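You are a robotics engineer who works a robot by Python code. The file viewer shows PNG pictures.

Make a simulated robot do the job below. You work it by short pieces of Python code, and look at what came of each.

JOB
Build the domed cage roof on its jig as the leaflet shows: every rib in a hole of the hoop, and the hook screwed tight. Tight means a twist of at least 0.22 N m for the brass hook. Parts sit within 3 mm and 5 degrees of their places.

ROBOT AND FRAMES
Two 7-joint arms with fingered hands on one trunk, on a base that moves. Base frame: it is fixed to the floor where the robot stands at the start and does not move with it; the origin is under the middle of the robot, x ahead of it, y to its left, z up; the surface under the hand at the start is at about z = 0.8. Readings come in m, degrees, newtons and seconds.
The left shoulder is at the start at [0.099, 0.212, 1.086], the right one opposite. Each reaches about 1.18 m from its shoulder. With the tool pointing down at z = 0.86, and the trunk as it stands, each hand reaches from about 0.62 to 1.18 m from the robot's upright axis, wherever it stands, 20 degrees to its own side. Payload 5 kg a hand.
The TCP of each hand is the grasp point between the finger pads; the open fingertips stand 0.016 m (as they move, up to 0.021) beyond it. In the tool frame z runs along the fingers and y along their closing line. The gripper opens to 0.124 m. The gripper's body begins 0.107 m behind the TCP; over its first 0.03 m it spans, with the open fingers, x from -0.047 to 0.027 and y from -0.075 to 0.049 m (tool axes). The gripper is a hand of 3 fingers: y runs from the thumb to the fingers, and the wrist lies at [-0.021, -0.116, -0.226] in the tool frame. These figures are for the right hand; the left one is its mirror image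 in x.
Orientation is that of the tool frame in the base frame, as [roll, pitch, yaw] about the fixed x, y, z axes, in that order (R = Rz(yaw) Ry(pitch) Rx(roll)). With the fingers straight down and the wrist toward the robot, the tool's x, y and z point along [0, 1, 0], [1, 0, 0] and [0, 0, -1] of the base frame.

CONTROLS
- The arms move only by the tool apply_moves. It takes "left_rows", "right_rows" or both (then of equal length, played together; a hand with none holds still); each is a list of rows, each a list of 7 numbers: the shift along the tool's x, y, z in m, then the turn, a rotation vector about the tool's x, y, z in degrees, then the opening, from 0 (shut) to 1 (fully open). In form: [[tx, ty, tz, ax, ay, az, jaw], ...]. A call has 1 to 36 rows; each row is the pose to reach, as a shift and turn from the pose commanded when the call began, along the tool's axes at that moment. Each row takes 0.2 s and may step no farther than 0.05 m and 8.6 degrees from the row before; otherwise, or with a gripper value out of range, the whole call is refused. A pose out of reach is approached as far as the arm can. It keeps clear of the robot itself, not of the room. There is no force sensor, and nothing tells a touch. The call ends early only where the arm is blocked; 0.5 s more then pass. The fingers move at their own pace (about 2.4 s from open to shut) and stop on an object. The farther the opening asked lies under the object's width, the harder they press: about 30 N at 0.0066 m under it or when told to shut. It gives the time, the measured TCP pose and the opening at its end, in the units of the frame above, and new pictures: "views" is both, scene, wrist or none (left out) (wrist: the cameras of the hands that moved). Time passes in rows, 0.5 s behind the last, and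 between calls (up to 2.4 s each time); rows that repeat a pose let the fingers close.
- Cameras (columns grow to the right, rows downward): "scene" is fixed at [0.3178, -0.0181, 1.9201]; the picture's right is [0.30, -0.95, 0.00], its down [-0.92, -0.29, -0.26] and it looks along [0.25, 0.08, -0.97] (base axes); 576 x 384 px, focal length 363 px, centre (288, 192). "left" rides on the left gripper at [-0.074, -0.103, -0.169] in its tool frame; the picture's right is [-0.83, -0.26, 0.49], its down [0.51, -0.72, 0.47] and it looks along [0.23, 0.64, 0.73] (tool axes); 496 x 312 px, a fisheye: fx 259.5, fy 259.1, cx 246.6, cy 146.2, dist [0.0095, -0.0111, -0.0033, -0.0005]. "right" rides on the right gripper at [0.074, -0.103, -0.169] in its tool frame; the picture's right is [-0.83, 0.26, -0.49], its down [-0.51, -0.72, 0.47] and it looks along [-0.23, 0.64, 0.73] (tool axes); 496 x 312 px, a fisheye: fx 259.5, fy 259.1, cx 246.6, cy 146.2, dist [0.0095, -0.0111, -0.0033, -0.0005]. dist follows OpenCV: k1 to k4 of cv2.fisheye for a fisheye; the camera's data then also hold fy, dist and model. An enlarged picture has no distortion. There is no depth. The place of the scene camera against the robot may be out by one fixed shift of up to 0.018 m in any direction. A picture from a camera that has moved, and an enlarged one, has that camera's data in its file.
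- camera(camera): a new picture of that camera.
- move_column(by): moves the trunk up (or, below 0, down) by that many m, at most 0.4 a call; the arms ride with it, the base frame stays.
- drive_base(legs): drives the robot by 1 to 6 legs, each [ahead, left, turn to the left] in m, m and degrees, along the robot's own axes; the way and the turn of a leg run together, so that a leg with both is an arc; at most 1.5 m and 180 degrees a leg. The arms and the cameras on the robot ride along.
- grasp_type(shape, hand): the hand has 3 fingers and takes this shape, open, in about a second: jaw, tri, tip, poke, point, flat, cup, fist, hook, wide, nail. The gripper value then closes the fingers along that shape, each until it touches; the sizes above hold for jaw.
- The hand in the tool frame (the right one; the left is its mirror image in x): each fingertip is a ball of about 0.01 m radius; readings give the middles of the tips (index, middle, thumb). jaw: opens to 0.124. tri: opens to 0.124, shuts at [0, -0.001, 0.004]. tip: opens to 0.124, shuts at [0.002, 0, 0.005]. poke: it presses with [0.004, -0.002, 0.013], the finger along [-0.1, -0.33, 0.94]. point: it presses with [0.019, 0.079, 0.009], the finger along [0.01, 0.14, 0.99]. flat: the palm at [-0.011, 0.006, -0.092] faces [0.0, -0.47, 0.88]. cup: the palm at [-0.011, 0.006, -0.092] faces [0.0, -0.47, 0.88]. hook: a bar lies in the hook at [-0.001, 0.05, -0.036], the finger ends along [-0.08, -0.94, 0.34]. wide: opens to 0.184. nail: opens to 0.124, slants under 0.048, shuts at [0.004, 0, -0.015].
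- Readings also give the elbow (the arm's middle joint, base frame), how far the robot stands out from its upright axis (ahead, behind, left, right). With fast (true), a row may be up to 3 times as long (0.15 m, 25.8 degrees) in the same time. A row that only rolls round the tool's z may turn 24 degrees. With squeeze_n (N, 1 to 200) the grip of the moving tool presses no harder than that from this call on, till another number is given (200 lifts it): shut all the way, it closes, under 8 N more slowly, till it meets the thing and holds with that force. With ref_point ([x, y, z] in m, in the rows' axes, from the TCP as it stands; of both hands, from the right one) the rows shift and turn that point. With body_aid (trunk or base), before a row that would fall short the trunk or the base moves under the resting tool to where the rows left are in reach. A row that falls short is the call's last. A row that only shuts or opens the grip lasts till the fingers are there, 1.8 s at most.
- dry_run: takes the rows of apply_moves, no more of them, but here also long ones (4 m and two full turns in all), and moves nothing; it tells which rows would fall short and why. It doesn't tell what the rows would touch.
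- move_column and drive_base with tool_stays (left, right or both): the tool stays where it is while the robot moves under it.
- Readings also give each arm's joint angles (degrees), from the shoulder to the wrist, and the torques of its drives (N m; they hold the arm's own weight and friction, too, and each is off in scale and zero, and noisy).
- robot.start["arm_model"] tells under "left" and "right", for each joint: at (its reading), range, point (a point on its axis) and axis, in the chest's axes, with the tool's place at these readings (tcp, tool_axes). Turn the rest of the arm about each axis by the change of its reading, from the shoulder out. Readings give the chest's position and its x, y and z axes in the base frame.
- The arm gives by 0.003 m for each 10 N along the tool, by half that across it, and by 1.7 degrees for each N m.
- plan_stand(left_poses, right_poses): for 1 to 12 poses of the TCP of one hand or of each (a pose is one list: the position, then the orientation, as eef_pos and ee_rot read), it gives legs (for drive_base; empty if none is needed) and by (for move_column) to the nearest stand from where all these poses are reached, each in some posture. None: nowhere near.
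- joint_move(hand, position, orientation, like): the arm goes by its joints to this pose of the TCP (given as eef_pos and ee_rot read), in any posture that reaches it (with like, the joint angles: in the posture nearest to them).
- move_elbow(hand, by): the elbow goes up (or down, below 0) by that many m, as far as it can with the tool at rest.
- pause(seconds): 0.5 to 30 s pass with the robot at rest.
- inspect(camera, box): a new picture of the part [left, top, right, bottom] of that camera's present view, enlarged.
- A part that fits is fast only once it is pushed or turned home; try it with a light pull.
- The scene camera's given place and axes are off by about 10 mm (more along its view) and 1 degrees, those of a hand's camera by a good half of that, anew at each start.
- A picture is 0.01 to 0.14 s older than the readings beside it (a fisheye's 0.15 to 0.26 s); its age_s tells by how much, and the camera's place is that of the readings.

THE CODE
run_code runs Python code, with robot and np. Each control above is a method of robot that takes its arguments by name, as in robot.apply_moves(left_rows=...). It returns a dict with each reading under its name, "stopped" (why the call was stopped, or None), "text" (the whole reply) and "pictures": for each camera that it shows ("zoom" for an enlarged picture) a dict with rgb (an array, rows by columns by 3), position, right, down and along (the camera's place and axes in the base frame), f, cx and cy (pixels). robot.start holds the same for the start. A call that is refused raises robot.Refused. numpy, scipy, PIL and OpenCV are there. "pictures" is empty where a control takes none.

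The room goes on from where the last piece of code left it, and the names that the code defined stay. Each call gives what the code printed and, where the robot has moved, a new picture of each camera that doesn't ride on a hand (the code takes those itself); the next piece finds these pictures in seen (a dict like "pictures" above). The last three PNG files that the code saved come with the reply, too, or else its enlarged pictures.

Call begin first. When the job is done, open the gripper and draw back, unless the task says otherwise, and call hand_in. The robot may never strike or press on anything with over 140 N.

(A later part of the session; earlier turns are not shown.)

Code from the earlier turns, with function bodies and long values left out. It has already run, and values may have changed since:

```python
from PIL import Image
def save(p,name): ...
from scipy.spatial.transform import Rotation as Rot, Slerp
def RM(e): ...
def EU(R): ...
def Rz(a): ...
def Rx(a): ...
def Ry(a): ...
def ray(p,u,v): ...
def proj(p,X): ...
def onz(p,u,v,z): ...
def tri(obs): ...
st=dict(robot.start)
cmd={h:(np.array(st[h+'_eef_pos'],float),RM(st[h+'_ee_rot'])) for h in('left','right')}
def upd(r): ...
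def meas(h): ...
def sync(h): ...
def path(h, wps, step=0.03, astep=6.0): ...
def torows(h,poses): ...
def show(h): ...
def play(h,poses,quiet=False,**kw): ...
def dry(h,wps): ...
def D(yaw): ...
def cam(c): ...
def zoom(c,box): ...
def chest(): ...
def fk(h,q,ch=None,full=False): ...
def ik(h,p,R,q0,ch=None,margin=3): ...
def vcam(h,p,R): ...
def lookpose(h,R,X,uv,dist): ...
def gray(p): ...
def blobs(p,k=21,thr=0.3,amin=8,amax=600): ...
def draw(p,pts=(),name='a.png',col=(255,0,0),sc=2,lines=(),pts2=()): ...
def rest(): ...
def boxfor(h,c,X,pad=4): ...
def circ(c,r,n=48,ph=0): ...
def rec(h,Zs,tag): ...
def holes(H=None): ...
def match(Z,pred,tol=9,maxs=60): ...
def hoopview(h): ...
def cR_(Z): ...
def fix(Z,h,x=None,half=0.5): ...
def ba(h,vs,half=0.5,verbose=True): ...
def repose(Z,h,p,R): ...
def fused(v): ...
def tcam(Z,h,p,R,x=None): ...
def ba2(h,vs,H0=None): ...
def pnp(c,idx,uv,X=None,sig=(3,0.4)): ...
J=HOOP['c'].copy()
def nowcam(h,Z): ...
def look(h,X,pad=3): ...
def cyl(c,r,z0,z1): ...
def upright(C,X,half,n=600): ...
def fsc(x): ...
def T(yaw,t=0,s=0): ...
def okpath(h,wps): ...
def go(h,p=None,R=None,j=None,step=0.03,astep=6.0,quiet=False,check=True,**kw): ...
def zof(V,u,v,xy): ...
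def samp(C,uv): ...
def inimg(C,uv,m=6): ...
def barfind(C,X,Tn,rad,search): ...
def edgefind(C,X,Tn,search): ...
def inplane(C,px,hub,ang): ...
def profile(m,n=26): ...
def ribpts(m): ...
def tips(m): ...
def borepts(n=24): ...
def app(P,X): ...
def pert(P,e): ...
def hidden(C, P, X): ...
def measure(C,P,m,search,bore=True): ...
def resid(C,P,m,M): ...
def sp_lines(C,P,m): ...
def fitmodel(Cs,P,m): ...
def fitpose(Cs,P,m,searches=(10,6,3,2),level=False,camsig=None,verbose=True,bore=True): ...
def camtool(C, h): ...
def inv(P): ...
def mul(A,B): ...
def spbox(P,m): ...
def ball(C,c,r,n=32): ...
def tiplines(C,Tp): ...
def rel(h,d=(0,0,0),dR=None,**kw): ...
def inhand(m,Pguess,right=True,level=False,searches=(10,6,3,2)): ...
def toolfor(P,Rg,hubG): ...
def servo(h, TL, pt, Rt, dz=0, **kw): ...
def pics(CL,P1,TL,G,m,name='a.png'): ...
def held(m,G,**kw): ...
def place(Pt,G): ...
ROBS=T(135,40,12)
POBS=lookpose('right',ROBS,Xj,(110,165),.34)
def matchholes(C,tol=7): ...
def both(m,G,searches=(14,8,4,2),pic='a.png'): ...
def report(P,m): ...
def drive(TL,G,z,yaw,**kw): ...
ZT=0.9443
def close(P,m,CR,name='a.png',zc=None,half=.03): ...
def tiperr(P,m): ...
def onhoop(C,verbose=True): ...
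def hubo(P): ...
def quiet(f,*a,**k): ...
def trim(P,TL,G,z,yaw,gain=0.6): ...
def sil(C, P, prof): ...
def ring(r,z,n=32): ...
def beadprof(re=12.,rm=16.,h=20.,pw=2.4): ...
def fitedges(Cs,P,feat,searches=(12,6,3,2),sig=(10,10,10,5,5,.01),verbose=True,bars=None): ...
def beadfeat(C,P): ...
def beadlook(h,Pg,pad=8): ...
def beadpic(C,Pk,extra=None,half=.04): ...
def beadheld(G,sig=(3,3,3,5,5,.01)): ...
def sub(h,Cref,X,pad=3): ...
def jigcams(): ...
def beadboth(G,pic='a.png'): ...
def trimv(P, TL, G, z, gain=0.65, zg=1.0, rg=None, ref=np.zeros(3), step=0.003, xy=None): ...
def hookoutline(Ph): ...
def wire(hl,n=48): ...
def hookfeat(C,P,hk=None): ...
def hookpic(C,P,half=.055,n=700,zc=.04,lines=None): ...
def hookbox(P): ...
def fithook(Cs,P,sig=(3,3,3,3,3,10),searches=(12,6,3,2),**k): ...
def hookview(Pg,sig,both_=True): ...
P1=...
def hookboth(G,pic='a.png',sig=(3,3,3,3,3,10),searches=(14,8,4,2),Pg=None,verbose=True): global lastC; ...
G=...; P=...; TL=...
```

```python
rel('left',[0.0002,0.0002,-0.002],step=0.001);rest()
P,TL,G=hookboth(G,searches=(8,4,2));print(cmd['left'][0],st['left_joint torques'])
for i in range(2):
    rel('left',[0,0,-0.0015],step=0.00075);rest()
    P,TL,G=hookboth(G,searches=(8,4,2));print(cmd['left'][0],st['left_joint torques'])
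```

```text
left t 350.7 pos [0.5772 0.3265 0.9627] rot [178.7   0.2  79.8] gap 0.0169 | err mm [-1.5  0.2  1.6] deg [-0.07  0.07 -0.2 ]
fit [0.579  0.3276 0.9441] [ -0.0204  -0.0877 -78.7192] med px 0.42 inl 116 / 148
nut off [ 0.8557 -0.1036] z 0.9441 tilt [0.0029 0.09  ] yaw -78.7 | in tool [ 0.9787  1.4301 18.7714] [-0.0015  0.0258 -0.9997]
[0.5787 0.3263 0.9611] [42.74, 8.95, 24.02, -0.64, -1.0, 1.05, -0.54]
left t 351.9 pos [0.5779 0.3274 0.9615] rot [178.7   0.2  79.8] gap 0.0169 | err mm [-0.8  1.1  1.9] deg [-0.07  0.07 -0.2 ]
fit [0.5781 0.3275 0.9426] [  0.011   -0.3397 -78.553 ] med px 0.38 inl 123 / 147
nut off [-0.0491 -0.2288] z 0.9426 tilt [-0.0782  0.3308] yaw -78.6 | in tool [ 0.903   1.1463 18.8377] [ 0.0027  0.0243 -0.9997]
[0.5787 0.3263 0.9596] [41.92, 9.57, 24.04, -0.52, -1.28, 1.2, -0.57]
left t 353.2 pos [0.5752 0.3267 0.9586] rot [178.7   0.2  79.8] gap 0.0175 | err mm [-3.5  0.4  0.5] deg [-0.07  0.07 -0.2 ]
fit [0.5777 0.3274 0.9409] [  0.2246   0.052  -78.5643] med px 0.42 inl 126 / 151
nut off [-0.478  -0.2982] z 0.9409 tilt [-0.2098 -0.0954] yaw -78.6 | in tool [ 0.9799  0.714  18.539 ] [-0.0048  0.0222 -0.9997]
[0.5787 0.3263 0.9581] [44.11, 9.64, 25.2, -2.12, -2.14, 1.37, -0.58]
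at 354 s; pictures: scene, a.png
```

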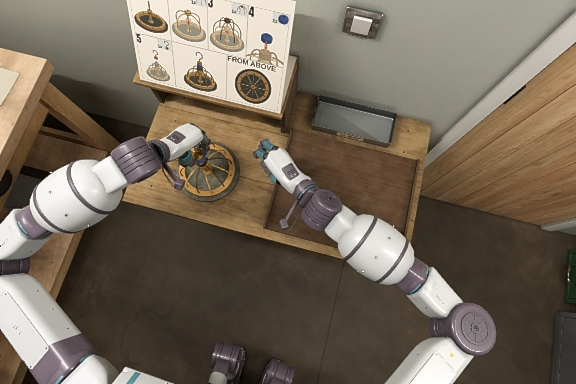

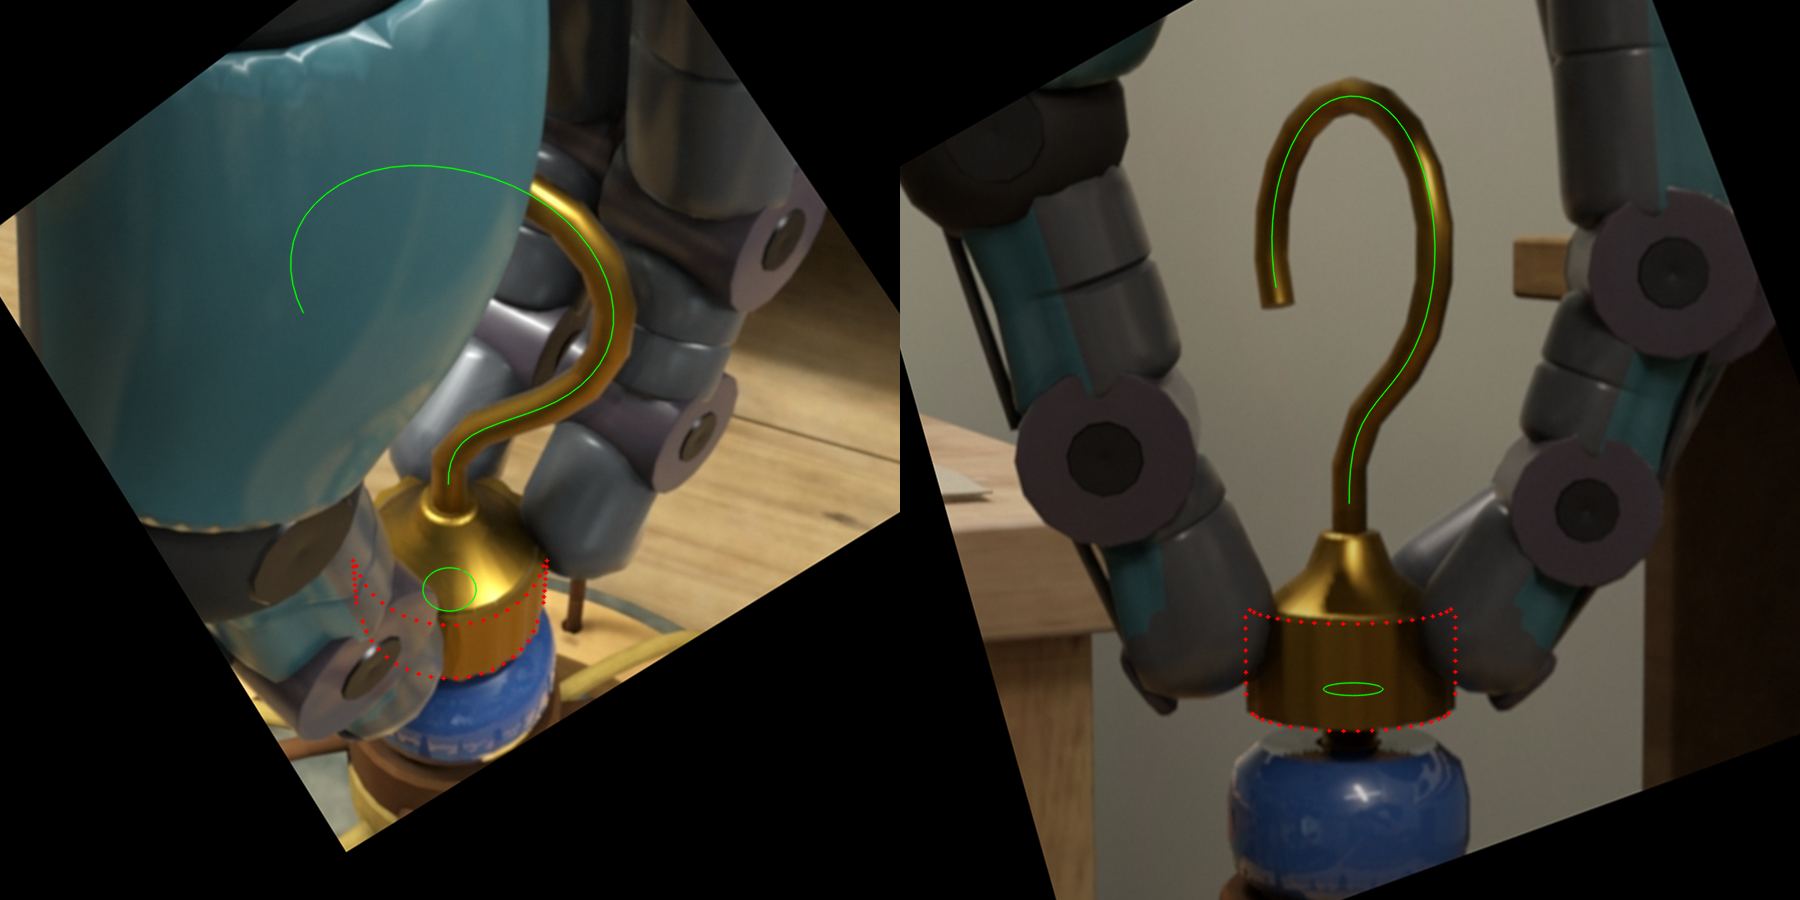

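```python
for i in range(2):
    z0=P[0][2]
    rel('left',[0.0003,0.0001,-0.001],step=0.00075);rest()
    P,TL,G=hookboth(G,searches=(8,4,2));print(cmd['left'][0],TL[0],st['left_joint torques'])
    if z0-P[0][2]<0.0002: break
```

```text
left t 354.1 pos [0.5751 0.3267 0.9586] rot [178.8   0.2  79.9] gap 0.0178 | err mm [-3.9  0.3  1.5] deg [-0.06  0.17 -0.1 ]
fit [0.5778 0.3275 0.9408] [  0.2554   0.0684 -78.5098] med px 0.38 inl 125 / 145
nut off [-0.346  -0.2385] z 0.9408 tilt [-0.2367 -0.1179] yaw -78.5 | in tool [ 1.0257  0.838  18.5856] [-0.0055  0.0217 -0.9997]
[0.579  0.3264 0.9571] [0.5763 0.3268 0.9594] [43.68, 9.55, 25.2, -2.13, -2.09, 1.32, -0.64]
at 355 s; pictures: scene, a.png
```

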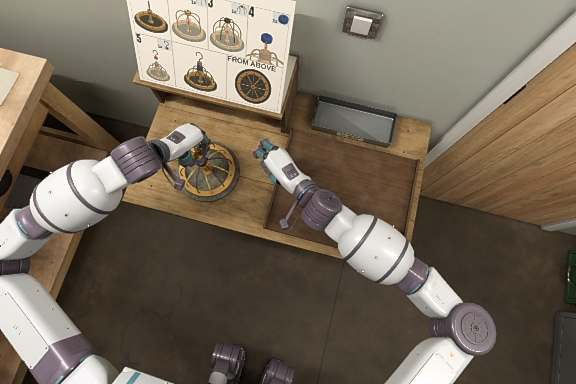

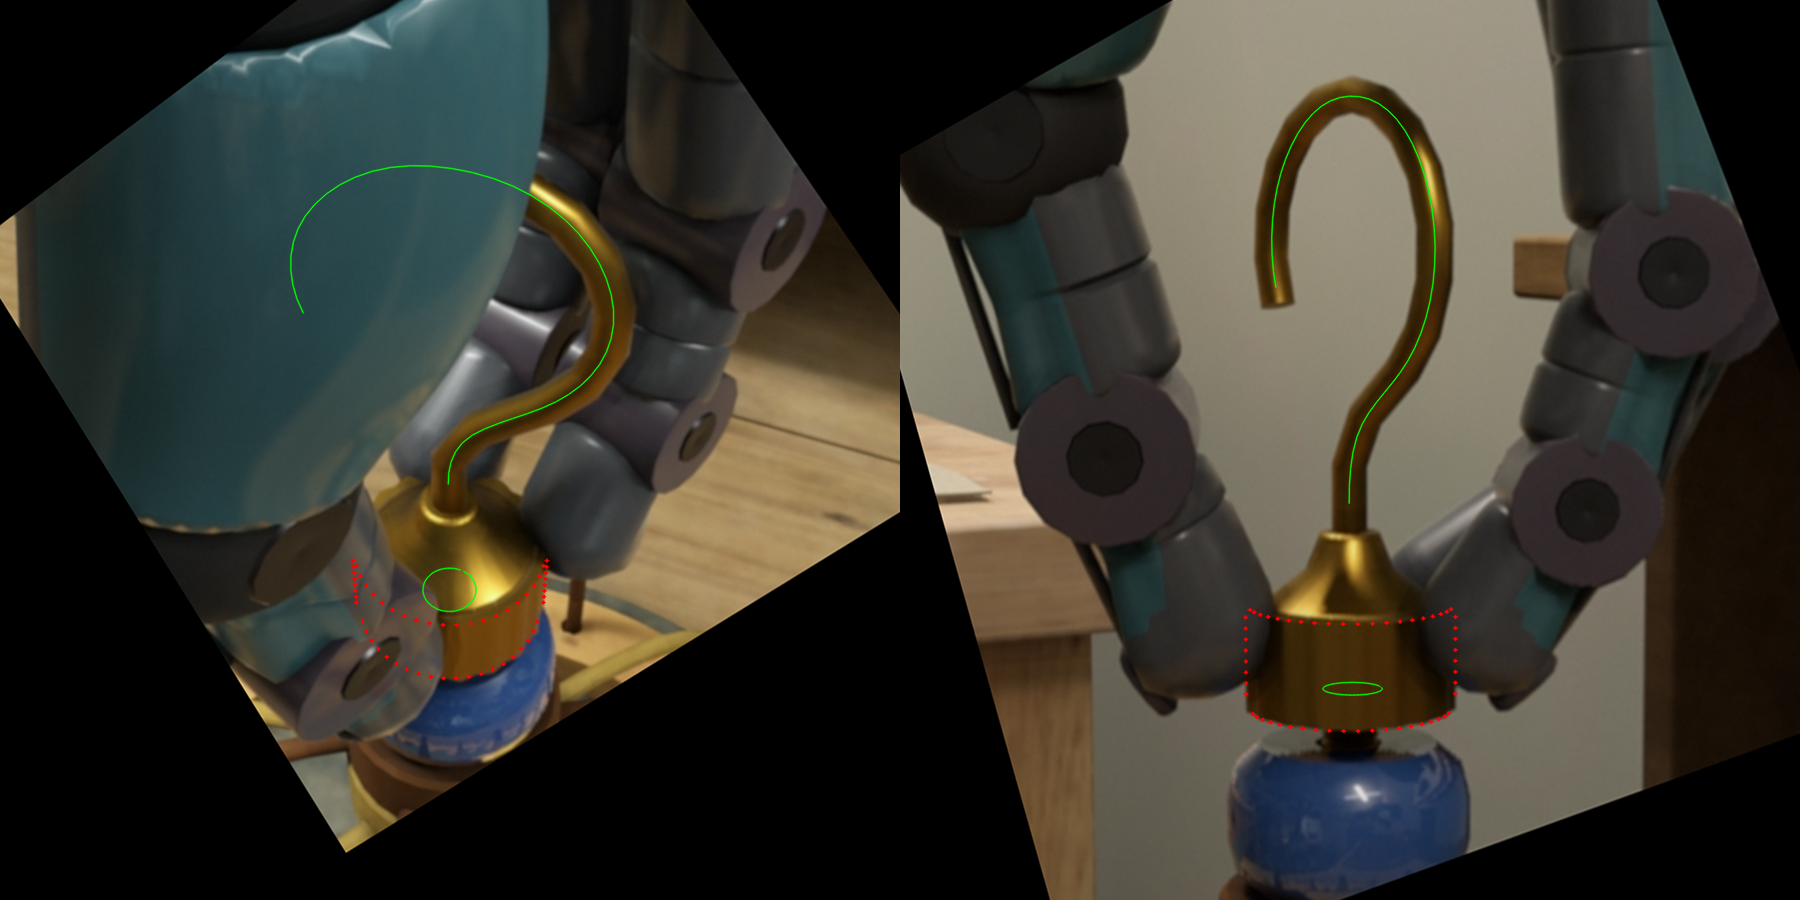

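```python
rel('left',[0.0002,0.0,-0.0015],step=0.00075);rest()
P,TL,G=hookboth(G,searches=(8,4,2));print(cmd['left'][0],TL[0],st['left_joint torques'])
```

```text
left t 355.4 pos [0.5752 0.3266 0.9582] rot [178.6   0.3  79.9] gap 0.0181 | err mm [-4.   0.2  2.6] deg [-0.19 -0.01 -0.1 ]
fit [0.5778 0.3274 0.9408] [  0.3034  -0.0066 -78.5846] med px 0.44 inl 122 / 146
nut off [-0.3804 -0.3388] z 0.9408 tilt [-0.2987 -0.0536] yaw -78.6 | in tool [ 1.0078  0.7195 18.1971] [-0.004   0.0222 -0.9997]
[0.5792 0.3264 0.9556] [0.5764 0.3267 0.959 ] [41.59, 9.36, 23.56, -2.1, -1.86, 1.16, -0.64]
at 356 s; pictures: scene, a.png
```

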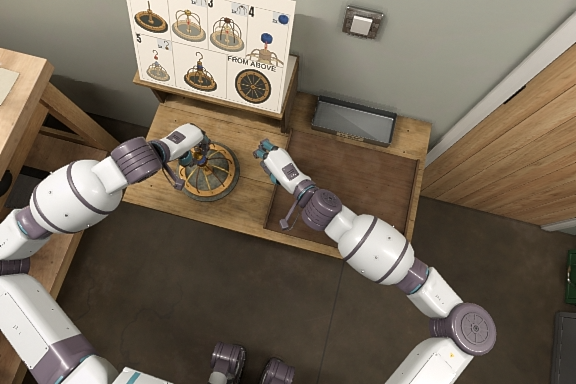

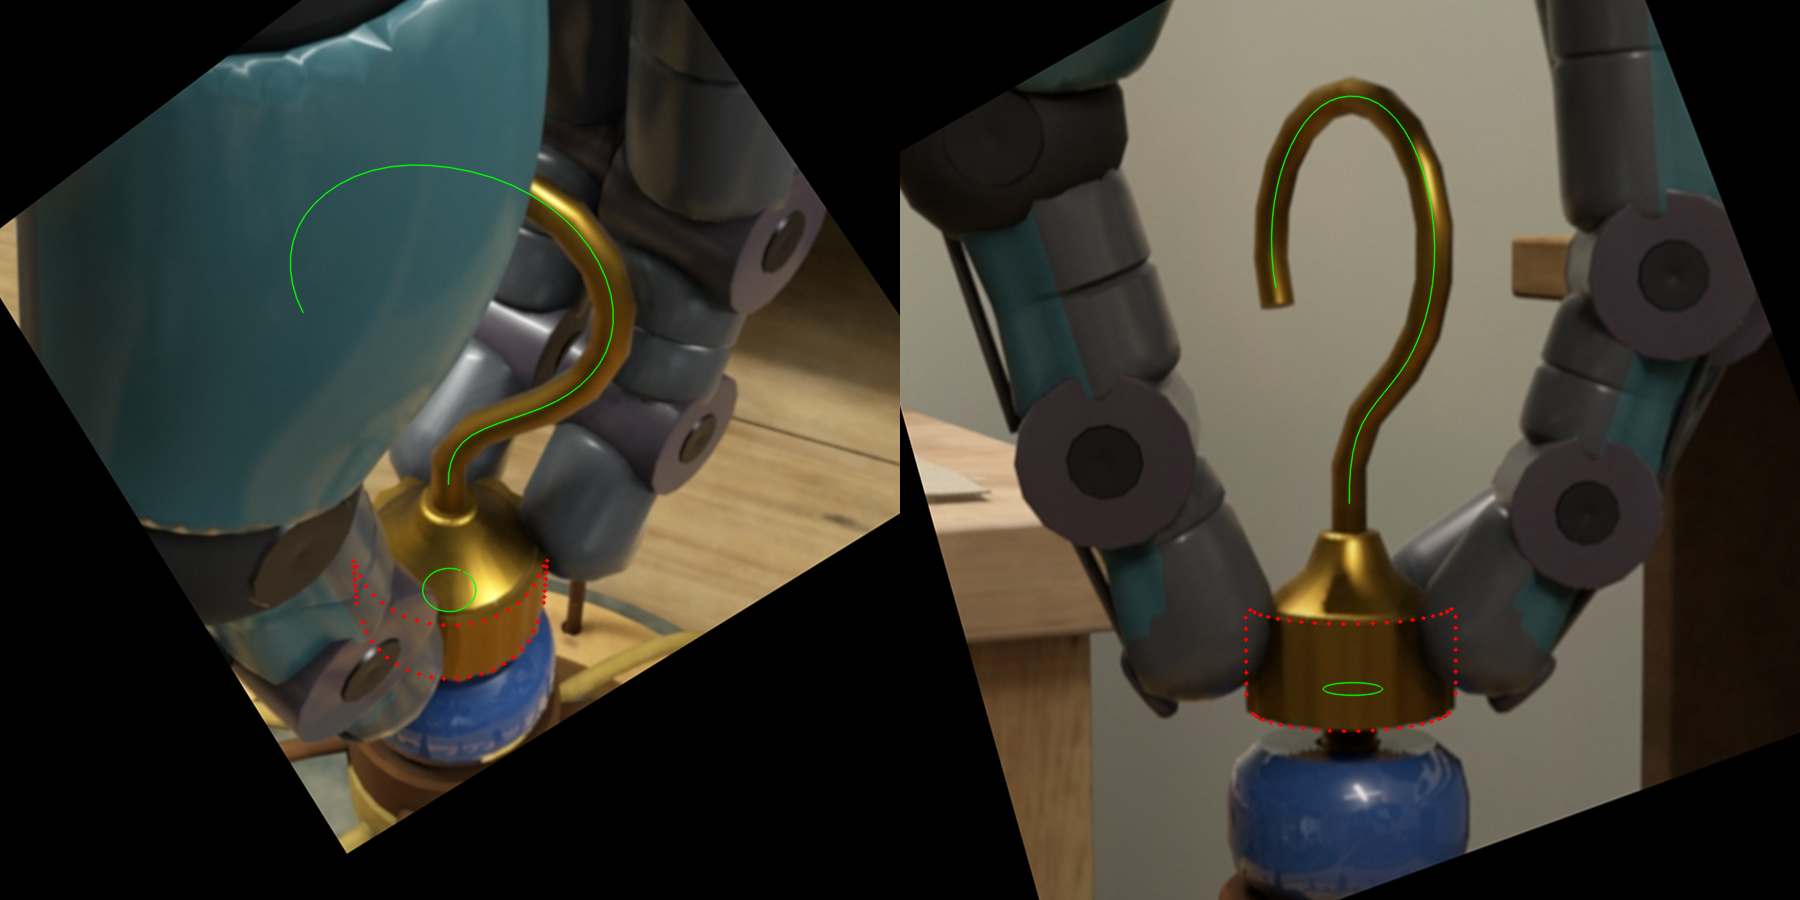

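```python
OFF=np.array([-0.0014,0.0001,0.0015])
def spose(yaw,z,tilt=1.4,g=(0.0008,0.0012,0.018)):
    R=T(yaw,tilt);v=R@np.array(g);return np.array([J[0]-v[0]-OFF[0],J[1]-v[1]-OFF[1],z]),R
def arc(y0,y1,z0,z1,j,da=6,**k):
    n=max(1,int(np.ceil(abs(y1-y0)/da)));return [(*spose(y0+(y1-y0)*i/n,z0+(z1-z0)*i/n,**k),j) for i in range(1,n+1)]
z0=cmd['left'][0][2]
for y1 in(-60,200):
    print(y1,robot.dry_run(left_rows=torows('left',arc(80,y1,z0,z0,0)))['text'][:250])
play('left',arc(80,20,z0,z0-0.0002,0.0,da=4));rest();print(st['left_joint angles'],st['left_elbow'],st['left_joint torques'])
P,TL,G=hookboth(G)
```

```text
-60 every row is in reach
left fingertips at the last pose, as now bent (base frame): [[0.56, 0.331, 0.953], [0.571, 0.309, 0.953], [0.598, 0.339, 0.953]]
200 every row is in reach
left fingertips at the last pose, as now bent (base frame): [[0.586, 0.345, 0.953], [0.562, 0.338, 0.953], [0.587, 0.306, 0.953]]
left t 359.2 pos [0.5758 0.328  0.9574] rot [178.2  -0.1  19.9] gap 0.0192 | err mm [-2.4 -0.9  2. ] deg [-0.34 -0.23 -0.1 ]
[107.0, 64.7, -56.7, 97.8, 108.6, -77.1, -39.1] [0.1722, 0.6315, 1.0501] [46.47, 10.2, 22.82, -0.75, -0.03, 1.06, -0.8]
fit [0.5776 0.3272 0.9406] [   1.2037   -0.0341 -134.2171] med px 0.53 inl 96 / 136
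nut off [-0.5924 -0.5286] z 0.9406 tilt [-0.8389  0.8638] yaw -134.2 | in tool [ 0.3325  1.9868 17.8732] [-0.0015  0.0145 -0.9999]
at 360 s; pictures: scene, a.png
```

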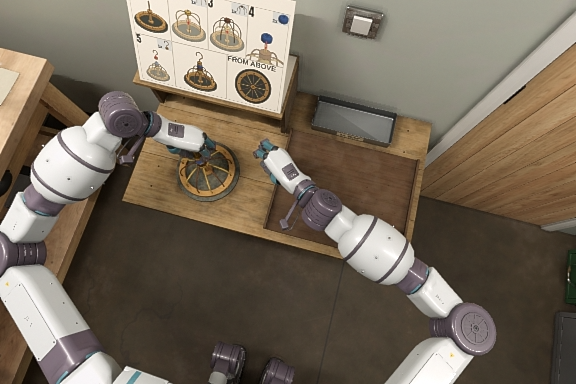

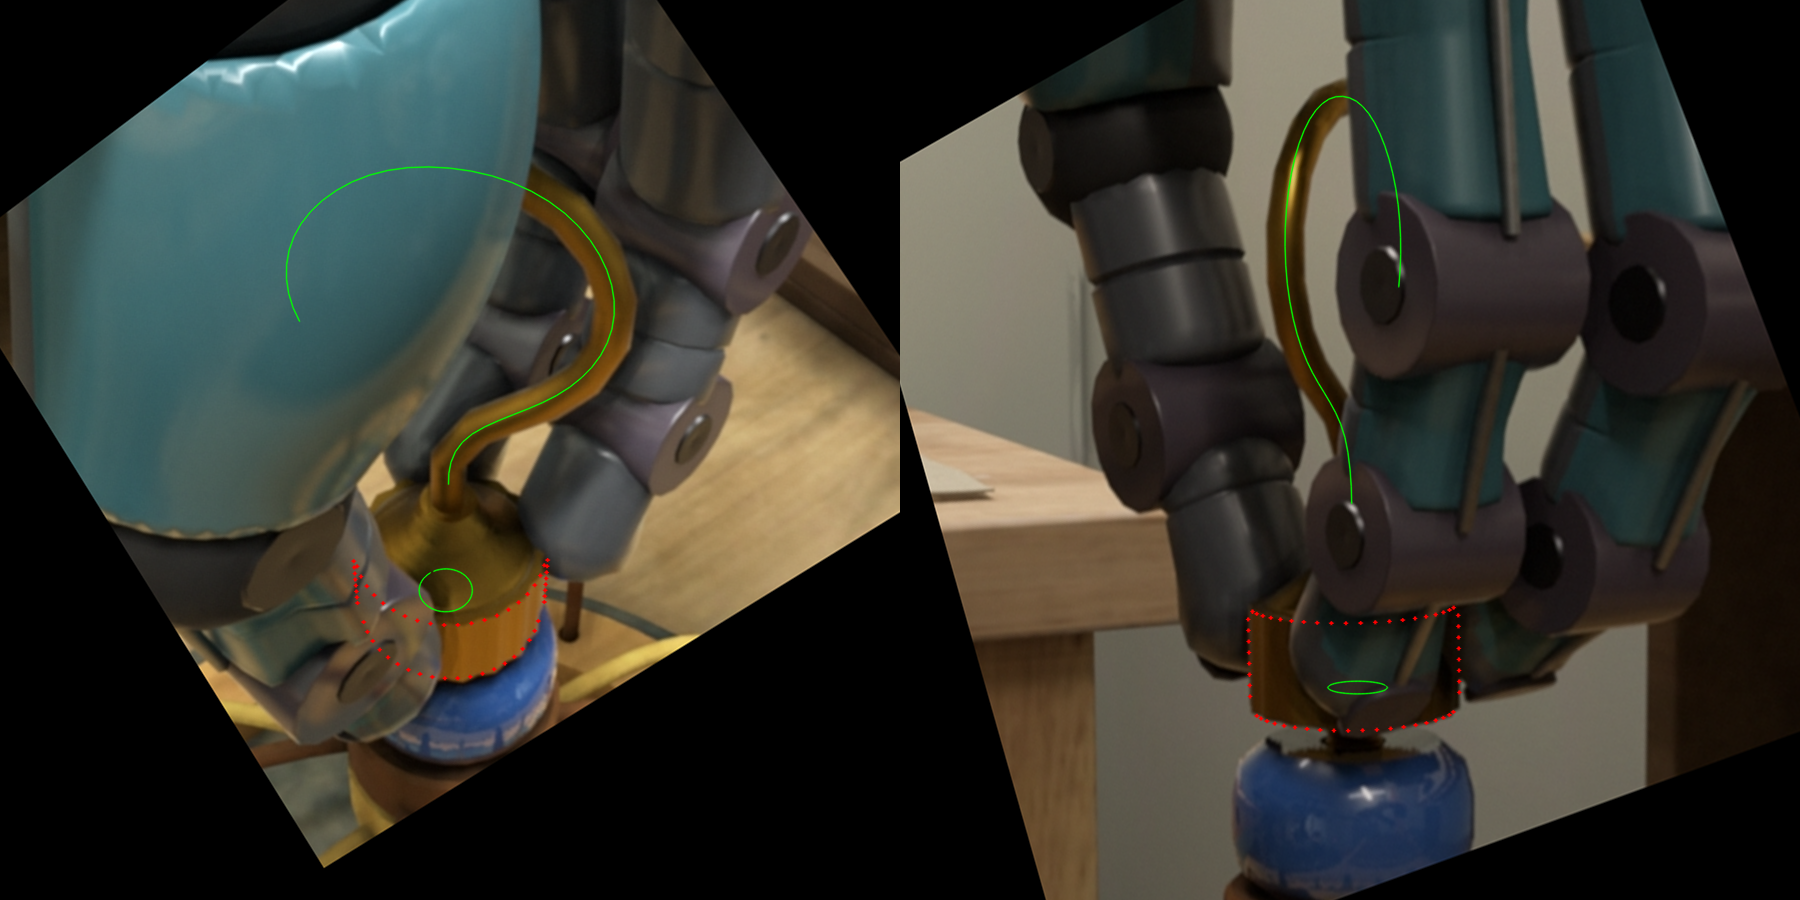

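```python
z0=cmd['left'][0][2]
play('left',arc(20,-55,z0,z0-0.00026,0.0,da=5));rest();print(st['left_joint angles'],st['left_elbow'],st['left_joint torques'])
P,TL,G=hookboth(G)
```

```text
left t 363.2 pos [0.5797 0.3292 0.957 ] rot [178.4  -0.3 -55.1] gap 0.0193 | err mm [-0.7 -0.   1.9] deg [-0.36 -0.01 -0.1 ]
[123.3, 48.8, -77.6, 76.2, 123.6, -115.2, -106.2] [0.2876, 0.5445, 1.1031] [56.03, 2.06, 20.48, -1.39, -0.06, 0.1, -0.8]
fit [0.578  0.3282 0.9403] [ -0.4636   0.2736 147.0159] med px 0.47 inl 77 / 108
nut off [-0.1411  0.5012] z 0.9403 tilt [-0.4819 -0.2399] yaw 147.0 | in tool [ 0.3156  2.4705 17.7333] [ 0.0078  0.0369 -0.9993]
at 364 s; pictures: scene, a.png
```

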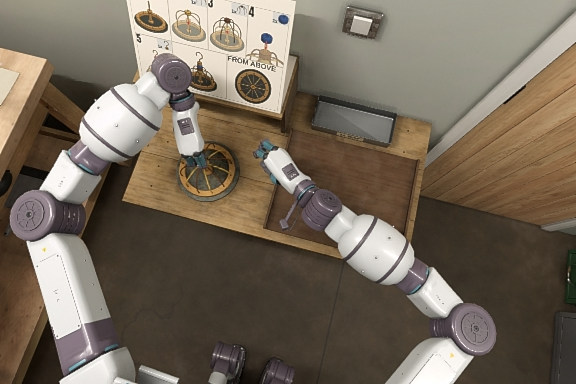

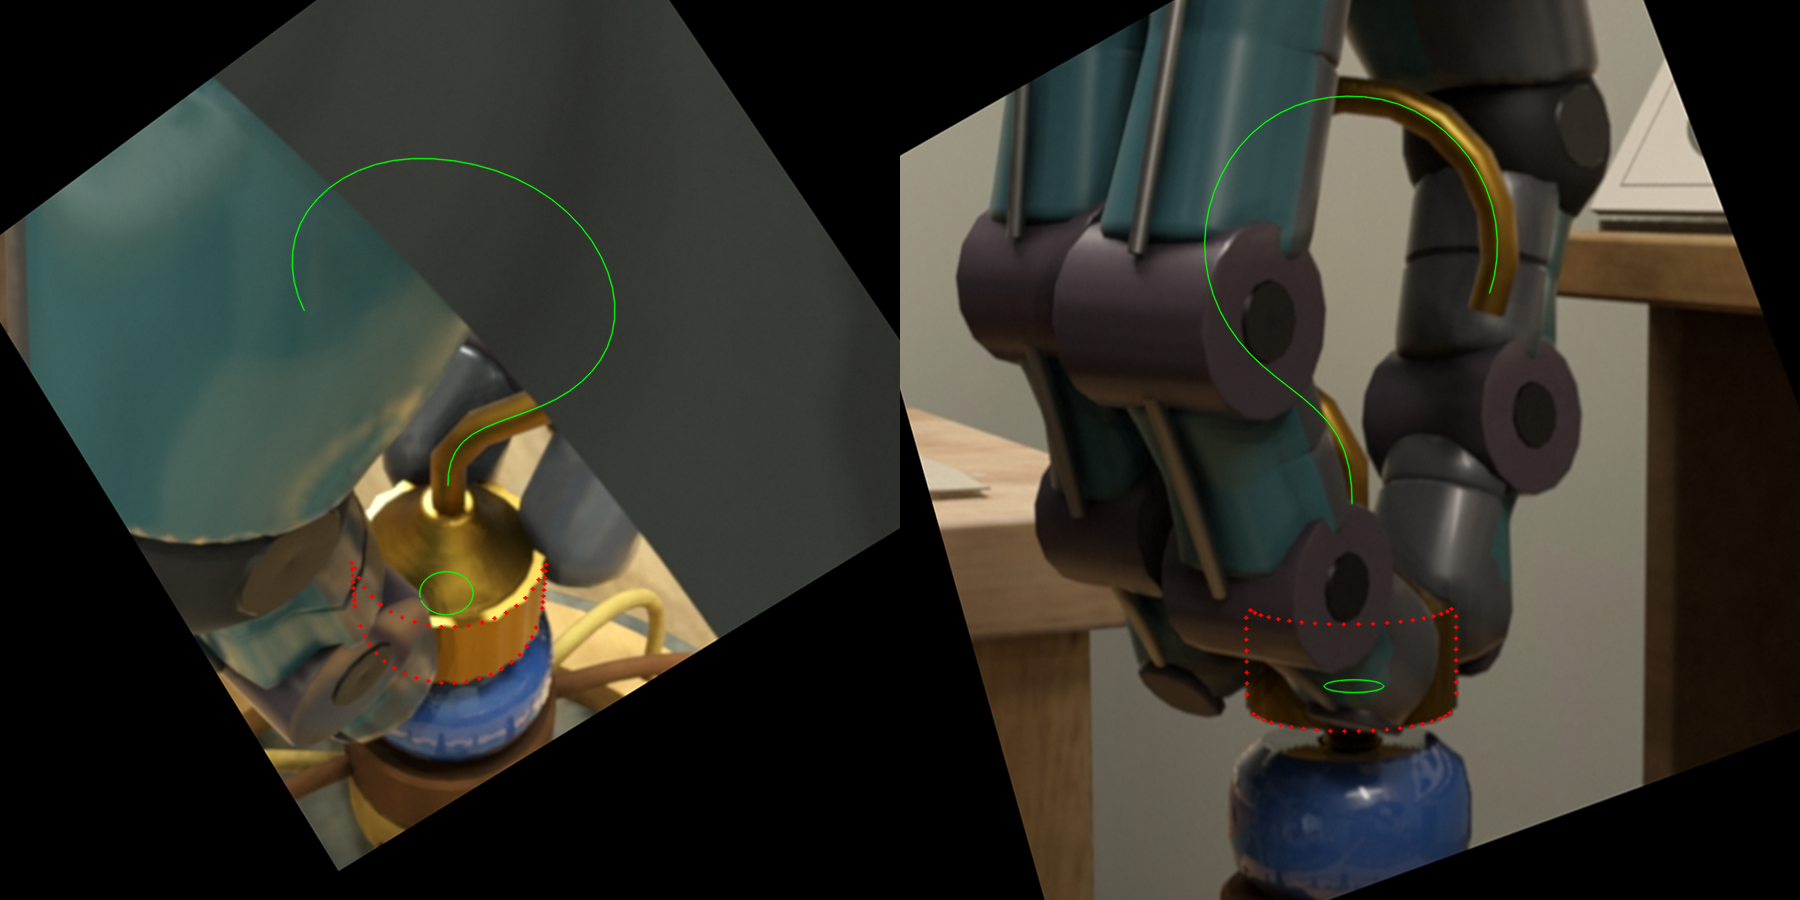

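```python
go('left',j=0.35,check=False);rest()
z0=cmd['left'][0][2]
def zc(znut): return znut+0.0130-OFF[2]
play('left',arc(-55,80,z0,zc(0.9403),0.35,da=7));rest();print(st['left_joint angles'],st['left_joint torques'])
Ph=(np.array([J[0],J[1],.9403]),Rz(147))
P,TL,G=hookboth(G,Pg=Ph)
```

```text
left t 365.1 pos [0.5795 0.3305 0.9559] rot [178.5  -0.2 -55.1] gap 0.0446 | err mm [-0.9  1.3  0.8] deg [-0.22 -0.03 -0.1 ]
left t 370.0 pos [0.5756 0.3275 0.9529] rot [178.6   0.1  80.3] gap 0.0445 | err mm [-2.2  0.4  1.1] deg [-0.1   0.02  0.3 ]
[127.1, 71.9, -83.3, 116.8, 71.2, -66.4, 39.0] [41.7, -0.22, 24.02, -2.12, -0.9, 0.95, -0.66]
fit [0.5775 0.3276 0.9403] [ -0.1544   0.1872 147.1426] med px 0.43 inl 151 / 178
nut off [-0.5944 -0.1337] z 0.9403 tilt [-0.241  -0.0281] yaw 147.1 | in tool [ 0.2786  1.2867 13.9139] [ 0.      0.0241 -0.9997]
at 370 s; pictures: scene, a.png
```

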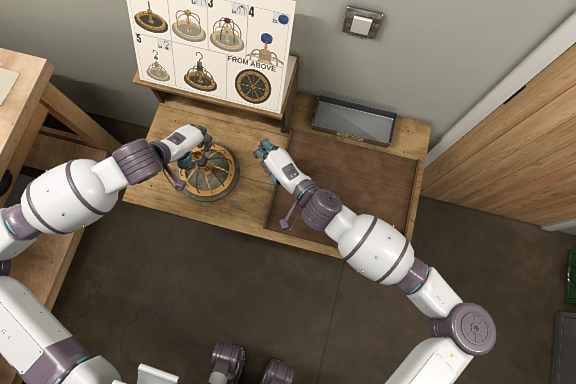

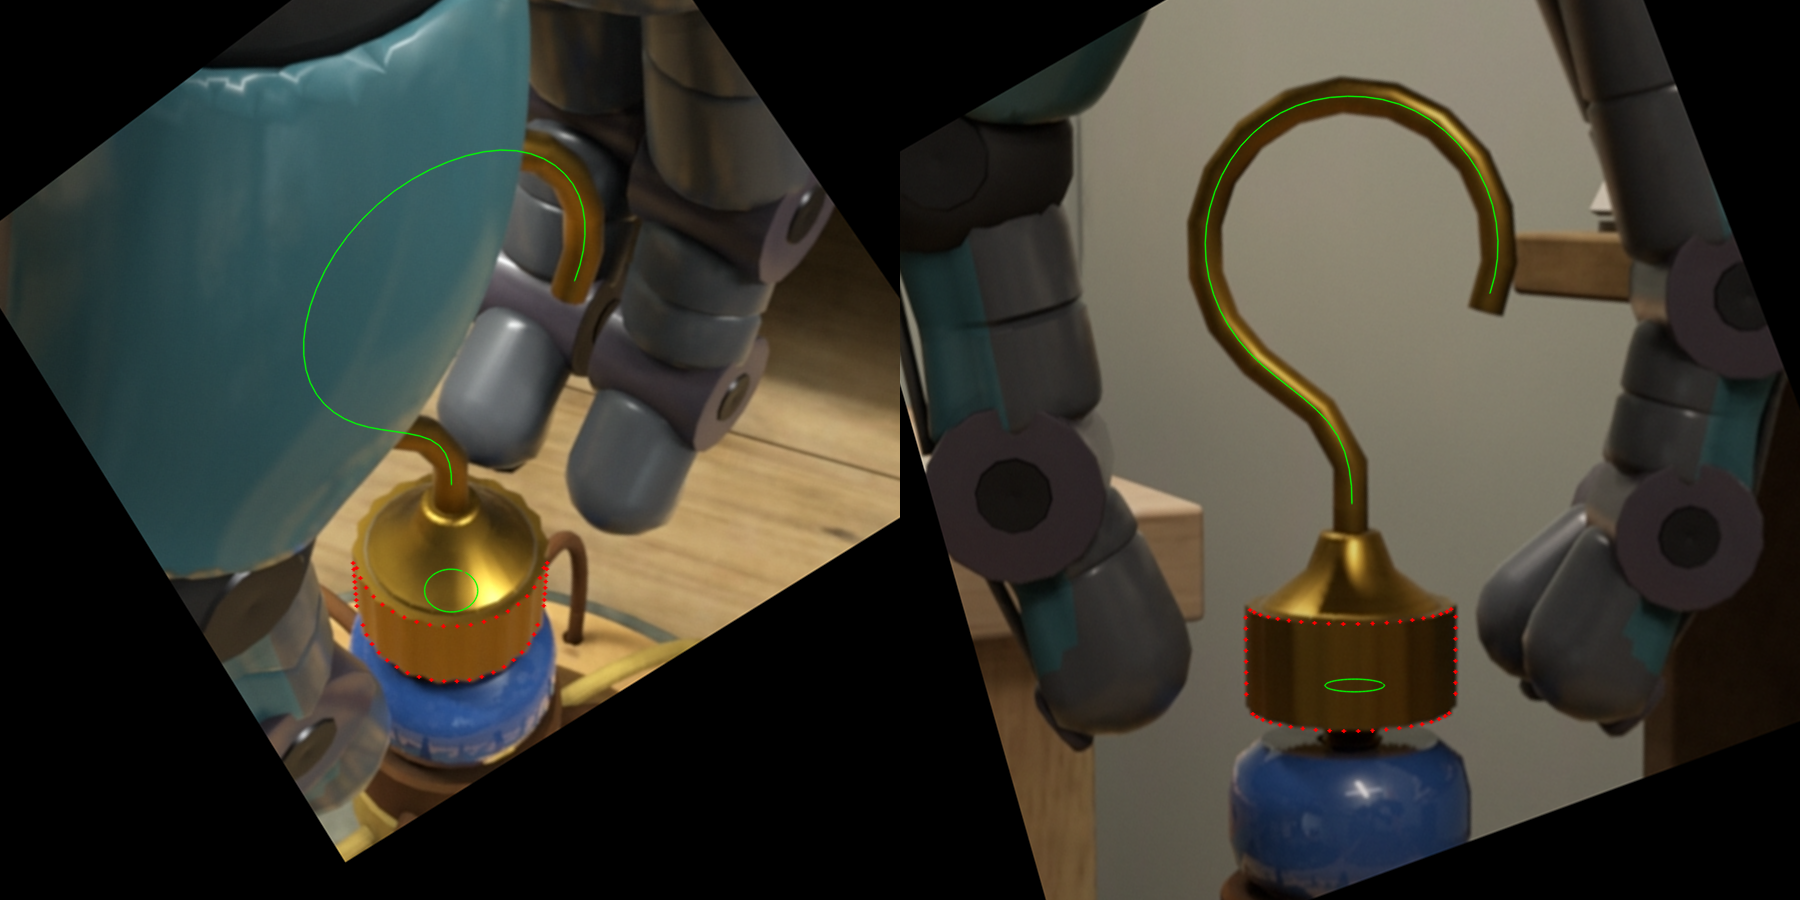

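```python
LOG=[];yawnow=80;hy=147.1;hz=0.9403
SG=dict(tilt=1.0,g=(0.0004,0.0014,0.013))
def mv(y1,z1,j,da=7,**kw):
    global yawnow
    play('left',arc(yawnow,y1,cmd['left'][0][2],z1,j,da=da,**SG),quiet=True,**kw);yawnow=y1
def tq(tag,n=3):
    ts=[]
    for i in range(n): rest();ts.append(st['left_joint torques'])
    t=np.mean(ts,0);LOG.append((tag,yawnow,t,np.array(st['left_joint angles']),meas('left'),cmd['left'],chest()));print(tag,yawnow,np.round(t,2),'sd7',round(np.std(ts,0)[6],3),'gap',st['left_finger_gap'],'yaw err',round(np.degrees(Rot.from_matrix(meas('left')[1]@cmd['left'][1].T).as_rotvec())[2],2))
def seehook(pic='a.png',dy=0):
    global hy,hz
    Ph=(np.array([J[0]-.0003,J[1],hz]),Rz(hy+dy))
    P,TL,G=hookboth(None,Pg=Ph,pic=pic,sig=(1,1,2,1,1,20),searches=(20,12,6,3,2));y=EU(P[1])[2];hy=hy+dy+((y-hy-dy+180)%360-180);hz=P[0][2];print('hook yaw',round(hy,1),'z',round(hz,5));return P,TL,G
mv(160,zc(hz),0.35);print(st['left_joint angles'],st['left_elbow']);tq('open ccw')
go('left',j=0.0,check=False,squeeze_n=12,quiet=True);tq('shut')
mv(80,zc(hz-0.00028),0.0,da=6);tq('run')
P,TL,G=seehook(dy=-80)
```

```text
[130.8, 53.8, -88.4, 111.7, 62.5, -116.3, 119.2] [0.2546, 0.5754, 1.1384]
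open ccw 160 [50.5  -0.44 22.94 -2.42 -1.81 -0.3  -0.64] sd7 0.005 gap 0.0445 yaw err -0.2
shut 160 [51.08 -0.77 22.85 -2.48 -1.84 -0.34 -0.66] sd7 0.067 gap 0.0185 yaw err -0.2
run 80 [43.19  1.39 25.96 -3.59 -1.88  1.27 -0.63] sd7 0.005 gap 0.0193 yaw err -0.1
fit [0.5773 0.3274 0.9403] [-0.0669 -0.1202 69.1375] med px 0.38 inl 100 / 124
nut off [-0.8214 -0.3381] z 0.9403 tilt [-0.1053 -0.0885] yaw 69.1 | in tool [ 1.1415  0.6058 13.1946] [-0.0003  0.0255 -0.9997]
hook yaw 69.1 z 0.9403
at 383 s; pictures: scene, a.png
```

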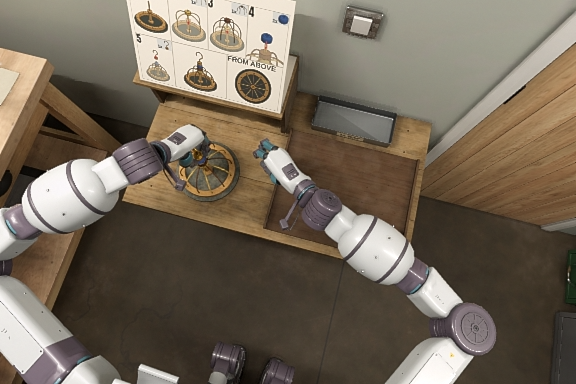

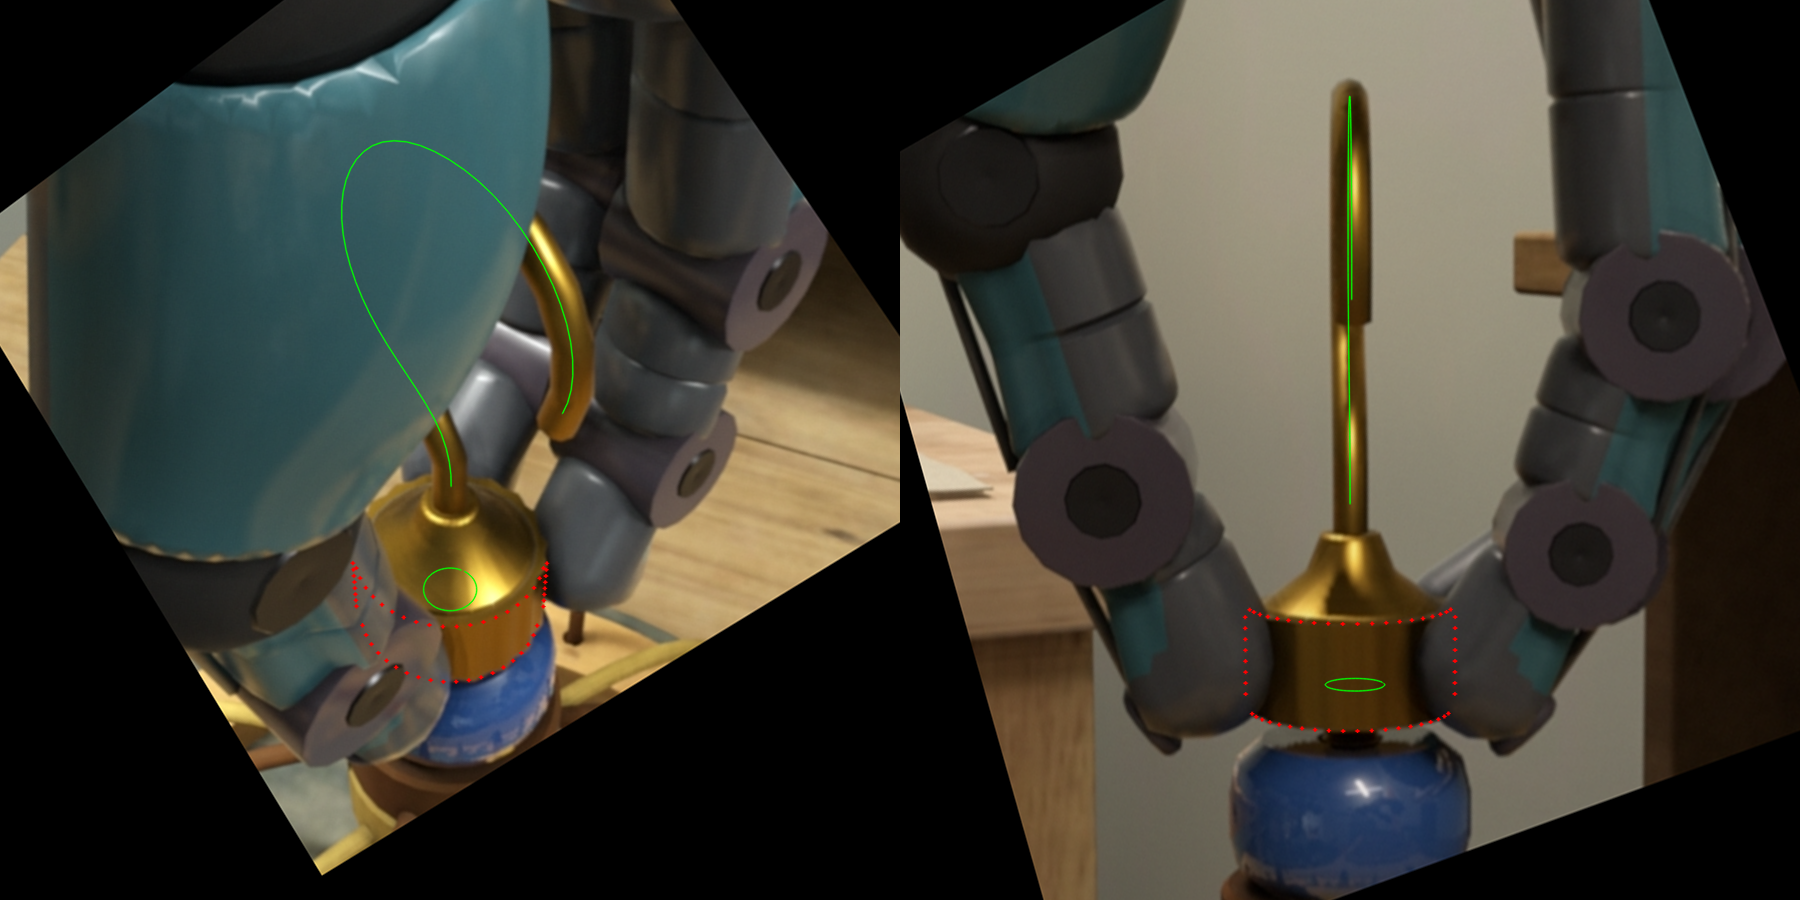

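```python
mv(-20,zc(0.9397),0.0,da=6);tq('run',1)
go('left',j=0.35,check=False,quiet=True)
mv(80,zc(0.9397),0.35);rest();P,TL,G=seehook(dy=-100)
def stroke(sq=12,y0=150,y1=-20):
    dz=(y0-y1)/360*0.00125
    mv(y0,zc(hz),0.35)
    go('left',j=0.0,check=False,squeeze_n=sq,quiet=True);rest()
    mv(y1,zc(hz-dz),0.0,da=6);tq('run',1)
    go('left',j=0.35,check=False,quiet=True)
    mv(80,zc(hz-dz),0.35);rest();return seehook(dy=y1-y0+2)
P,TL,G=stroke()
```

```text
run -20 [54.08  1.42 23.65 -1.46  0.63  1.01 -0.95] sd7 0.0 gap 0.0183 yaw err 0.0
fit [0.5774 0.3274 0.9397] [  0.0149  -0.0026 -30.0719] med px 0.41 inl 157 / 181
nut off [-0.7433 -0.2899] z 0.9397 tilt [-0.0098 -0.0116] yaw -30.1 | in tool [ 0.8743  1.3931 13.5093] [ 0.001   0.0284 -0.9996]
hook yaw -30.1 z 0.93973
run -20 [55.06  4.11 23.5  -2.36  0.48  0.01 -0.75] sd7 0.0 gap 0.0159 yaw err -0.0
fit [0.5775 0.3274 0.9391] [  0.512   -0.2819 162.7122] med px 0.45 inl 128 / 162
nut off [-0.6878 -0.335 ] z 0.9391 tilt [0.4213 0.4052] yaw 162.7 | in tool [ 0.6676  0.284  13.975 ] [ 0.0052  0.028  -0.9996]
hook yaw -197.3 z 0.93911
at 409 s; pictures: scene, a.png
```

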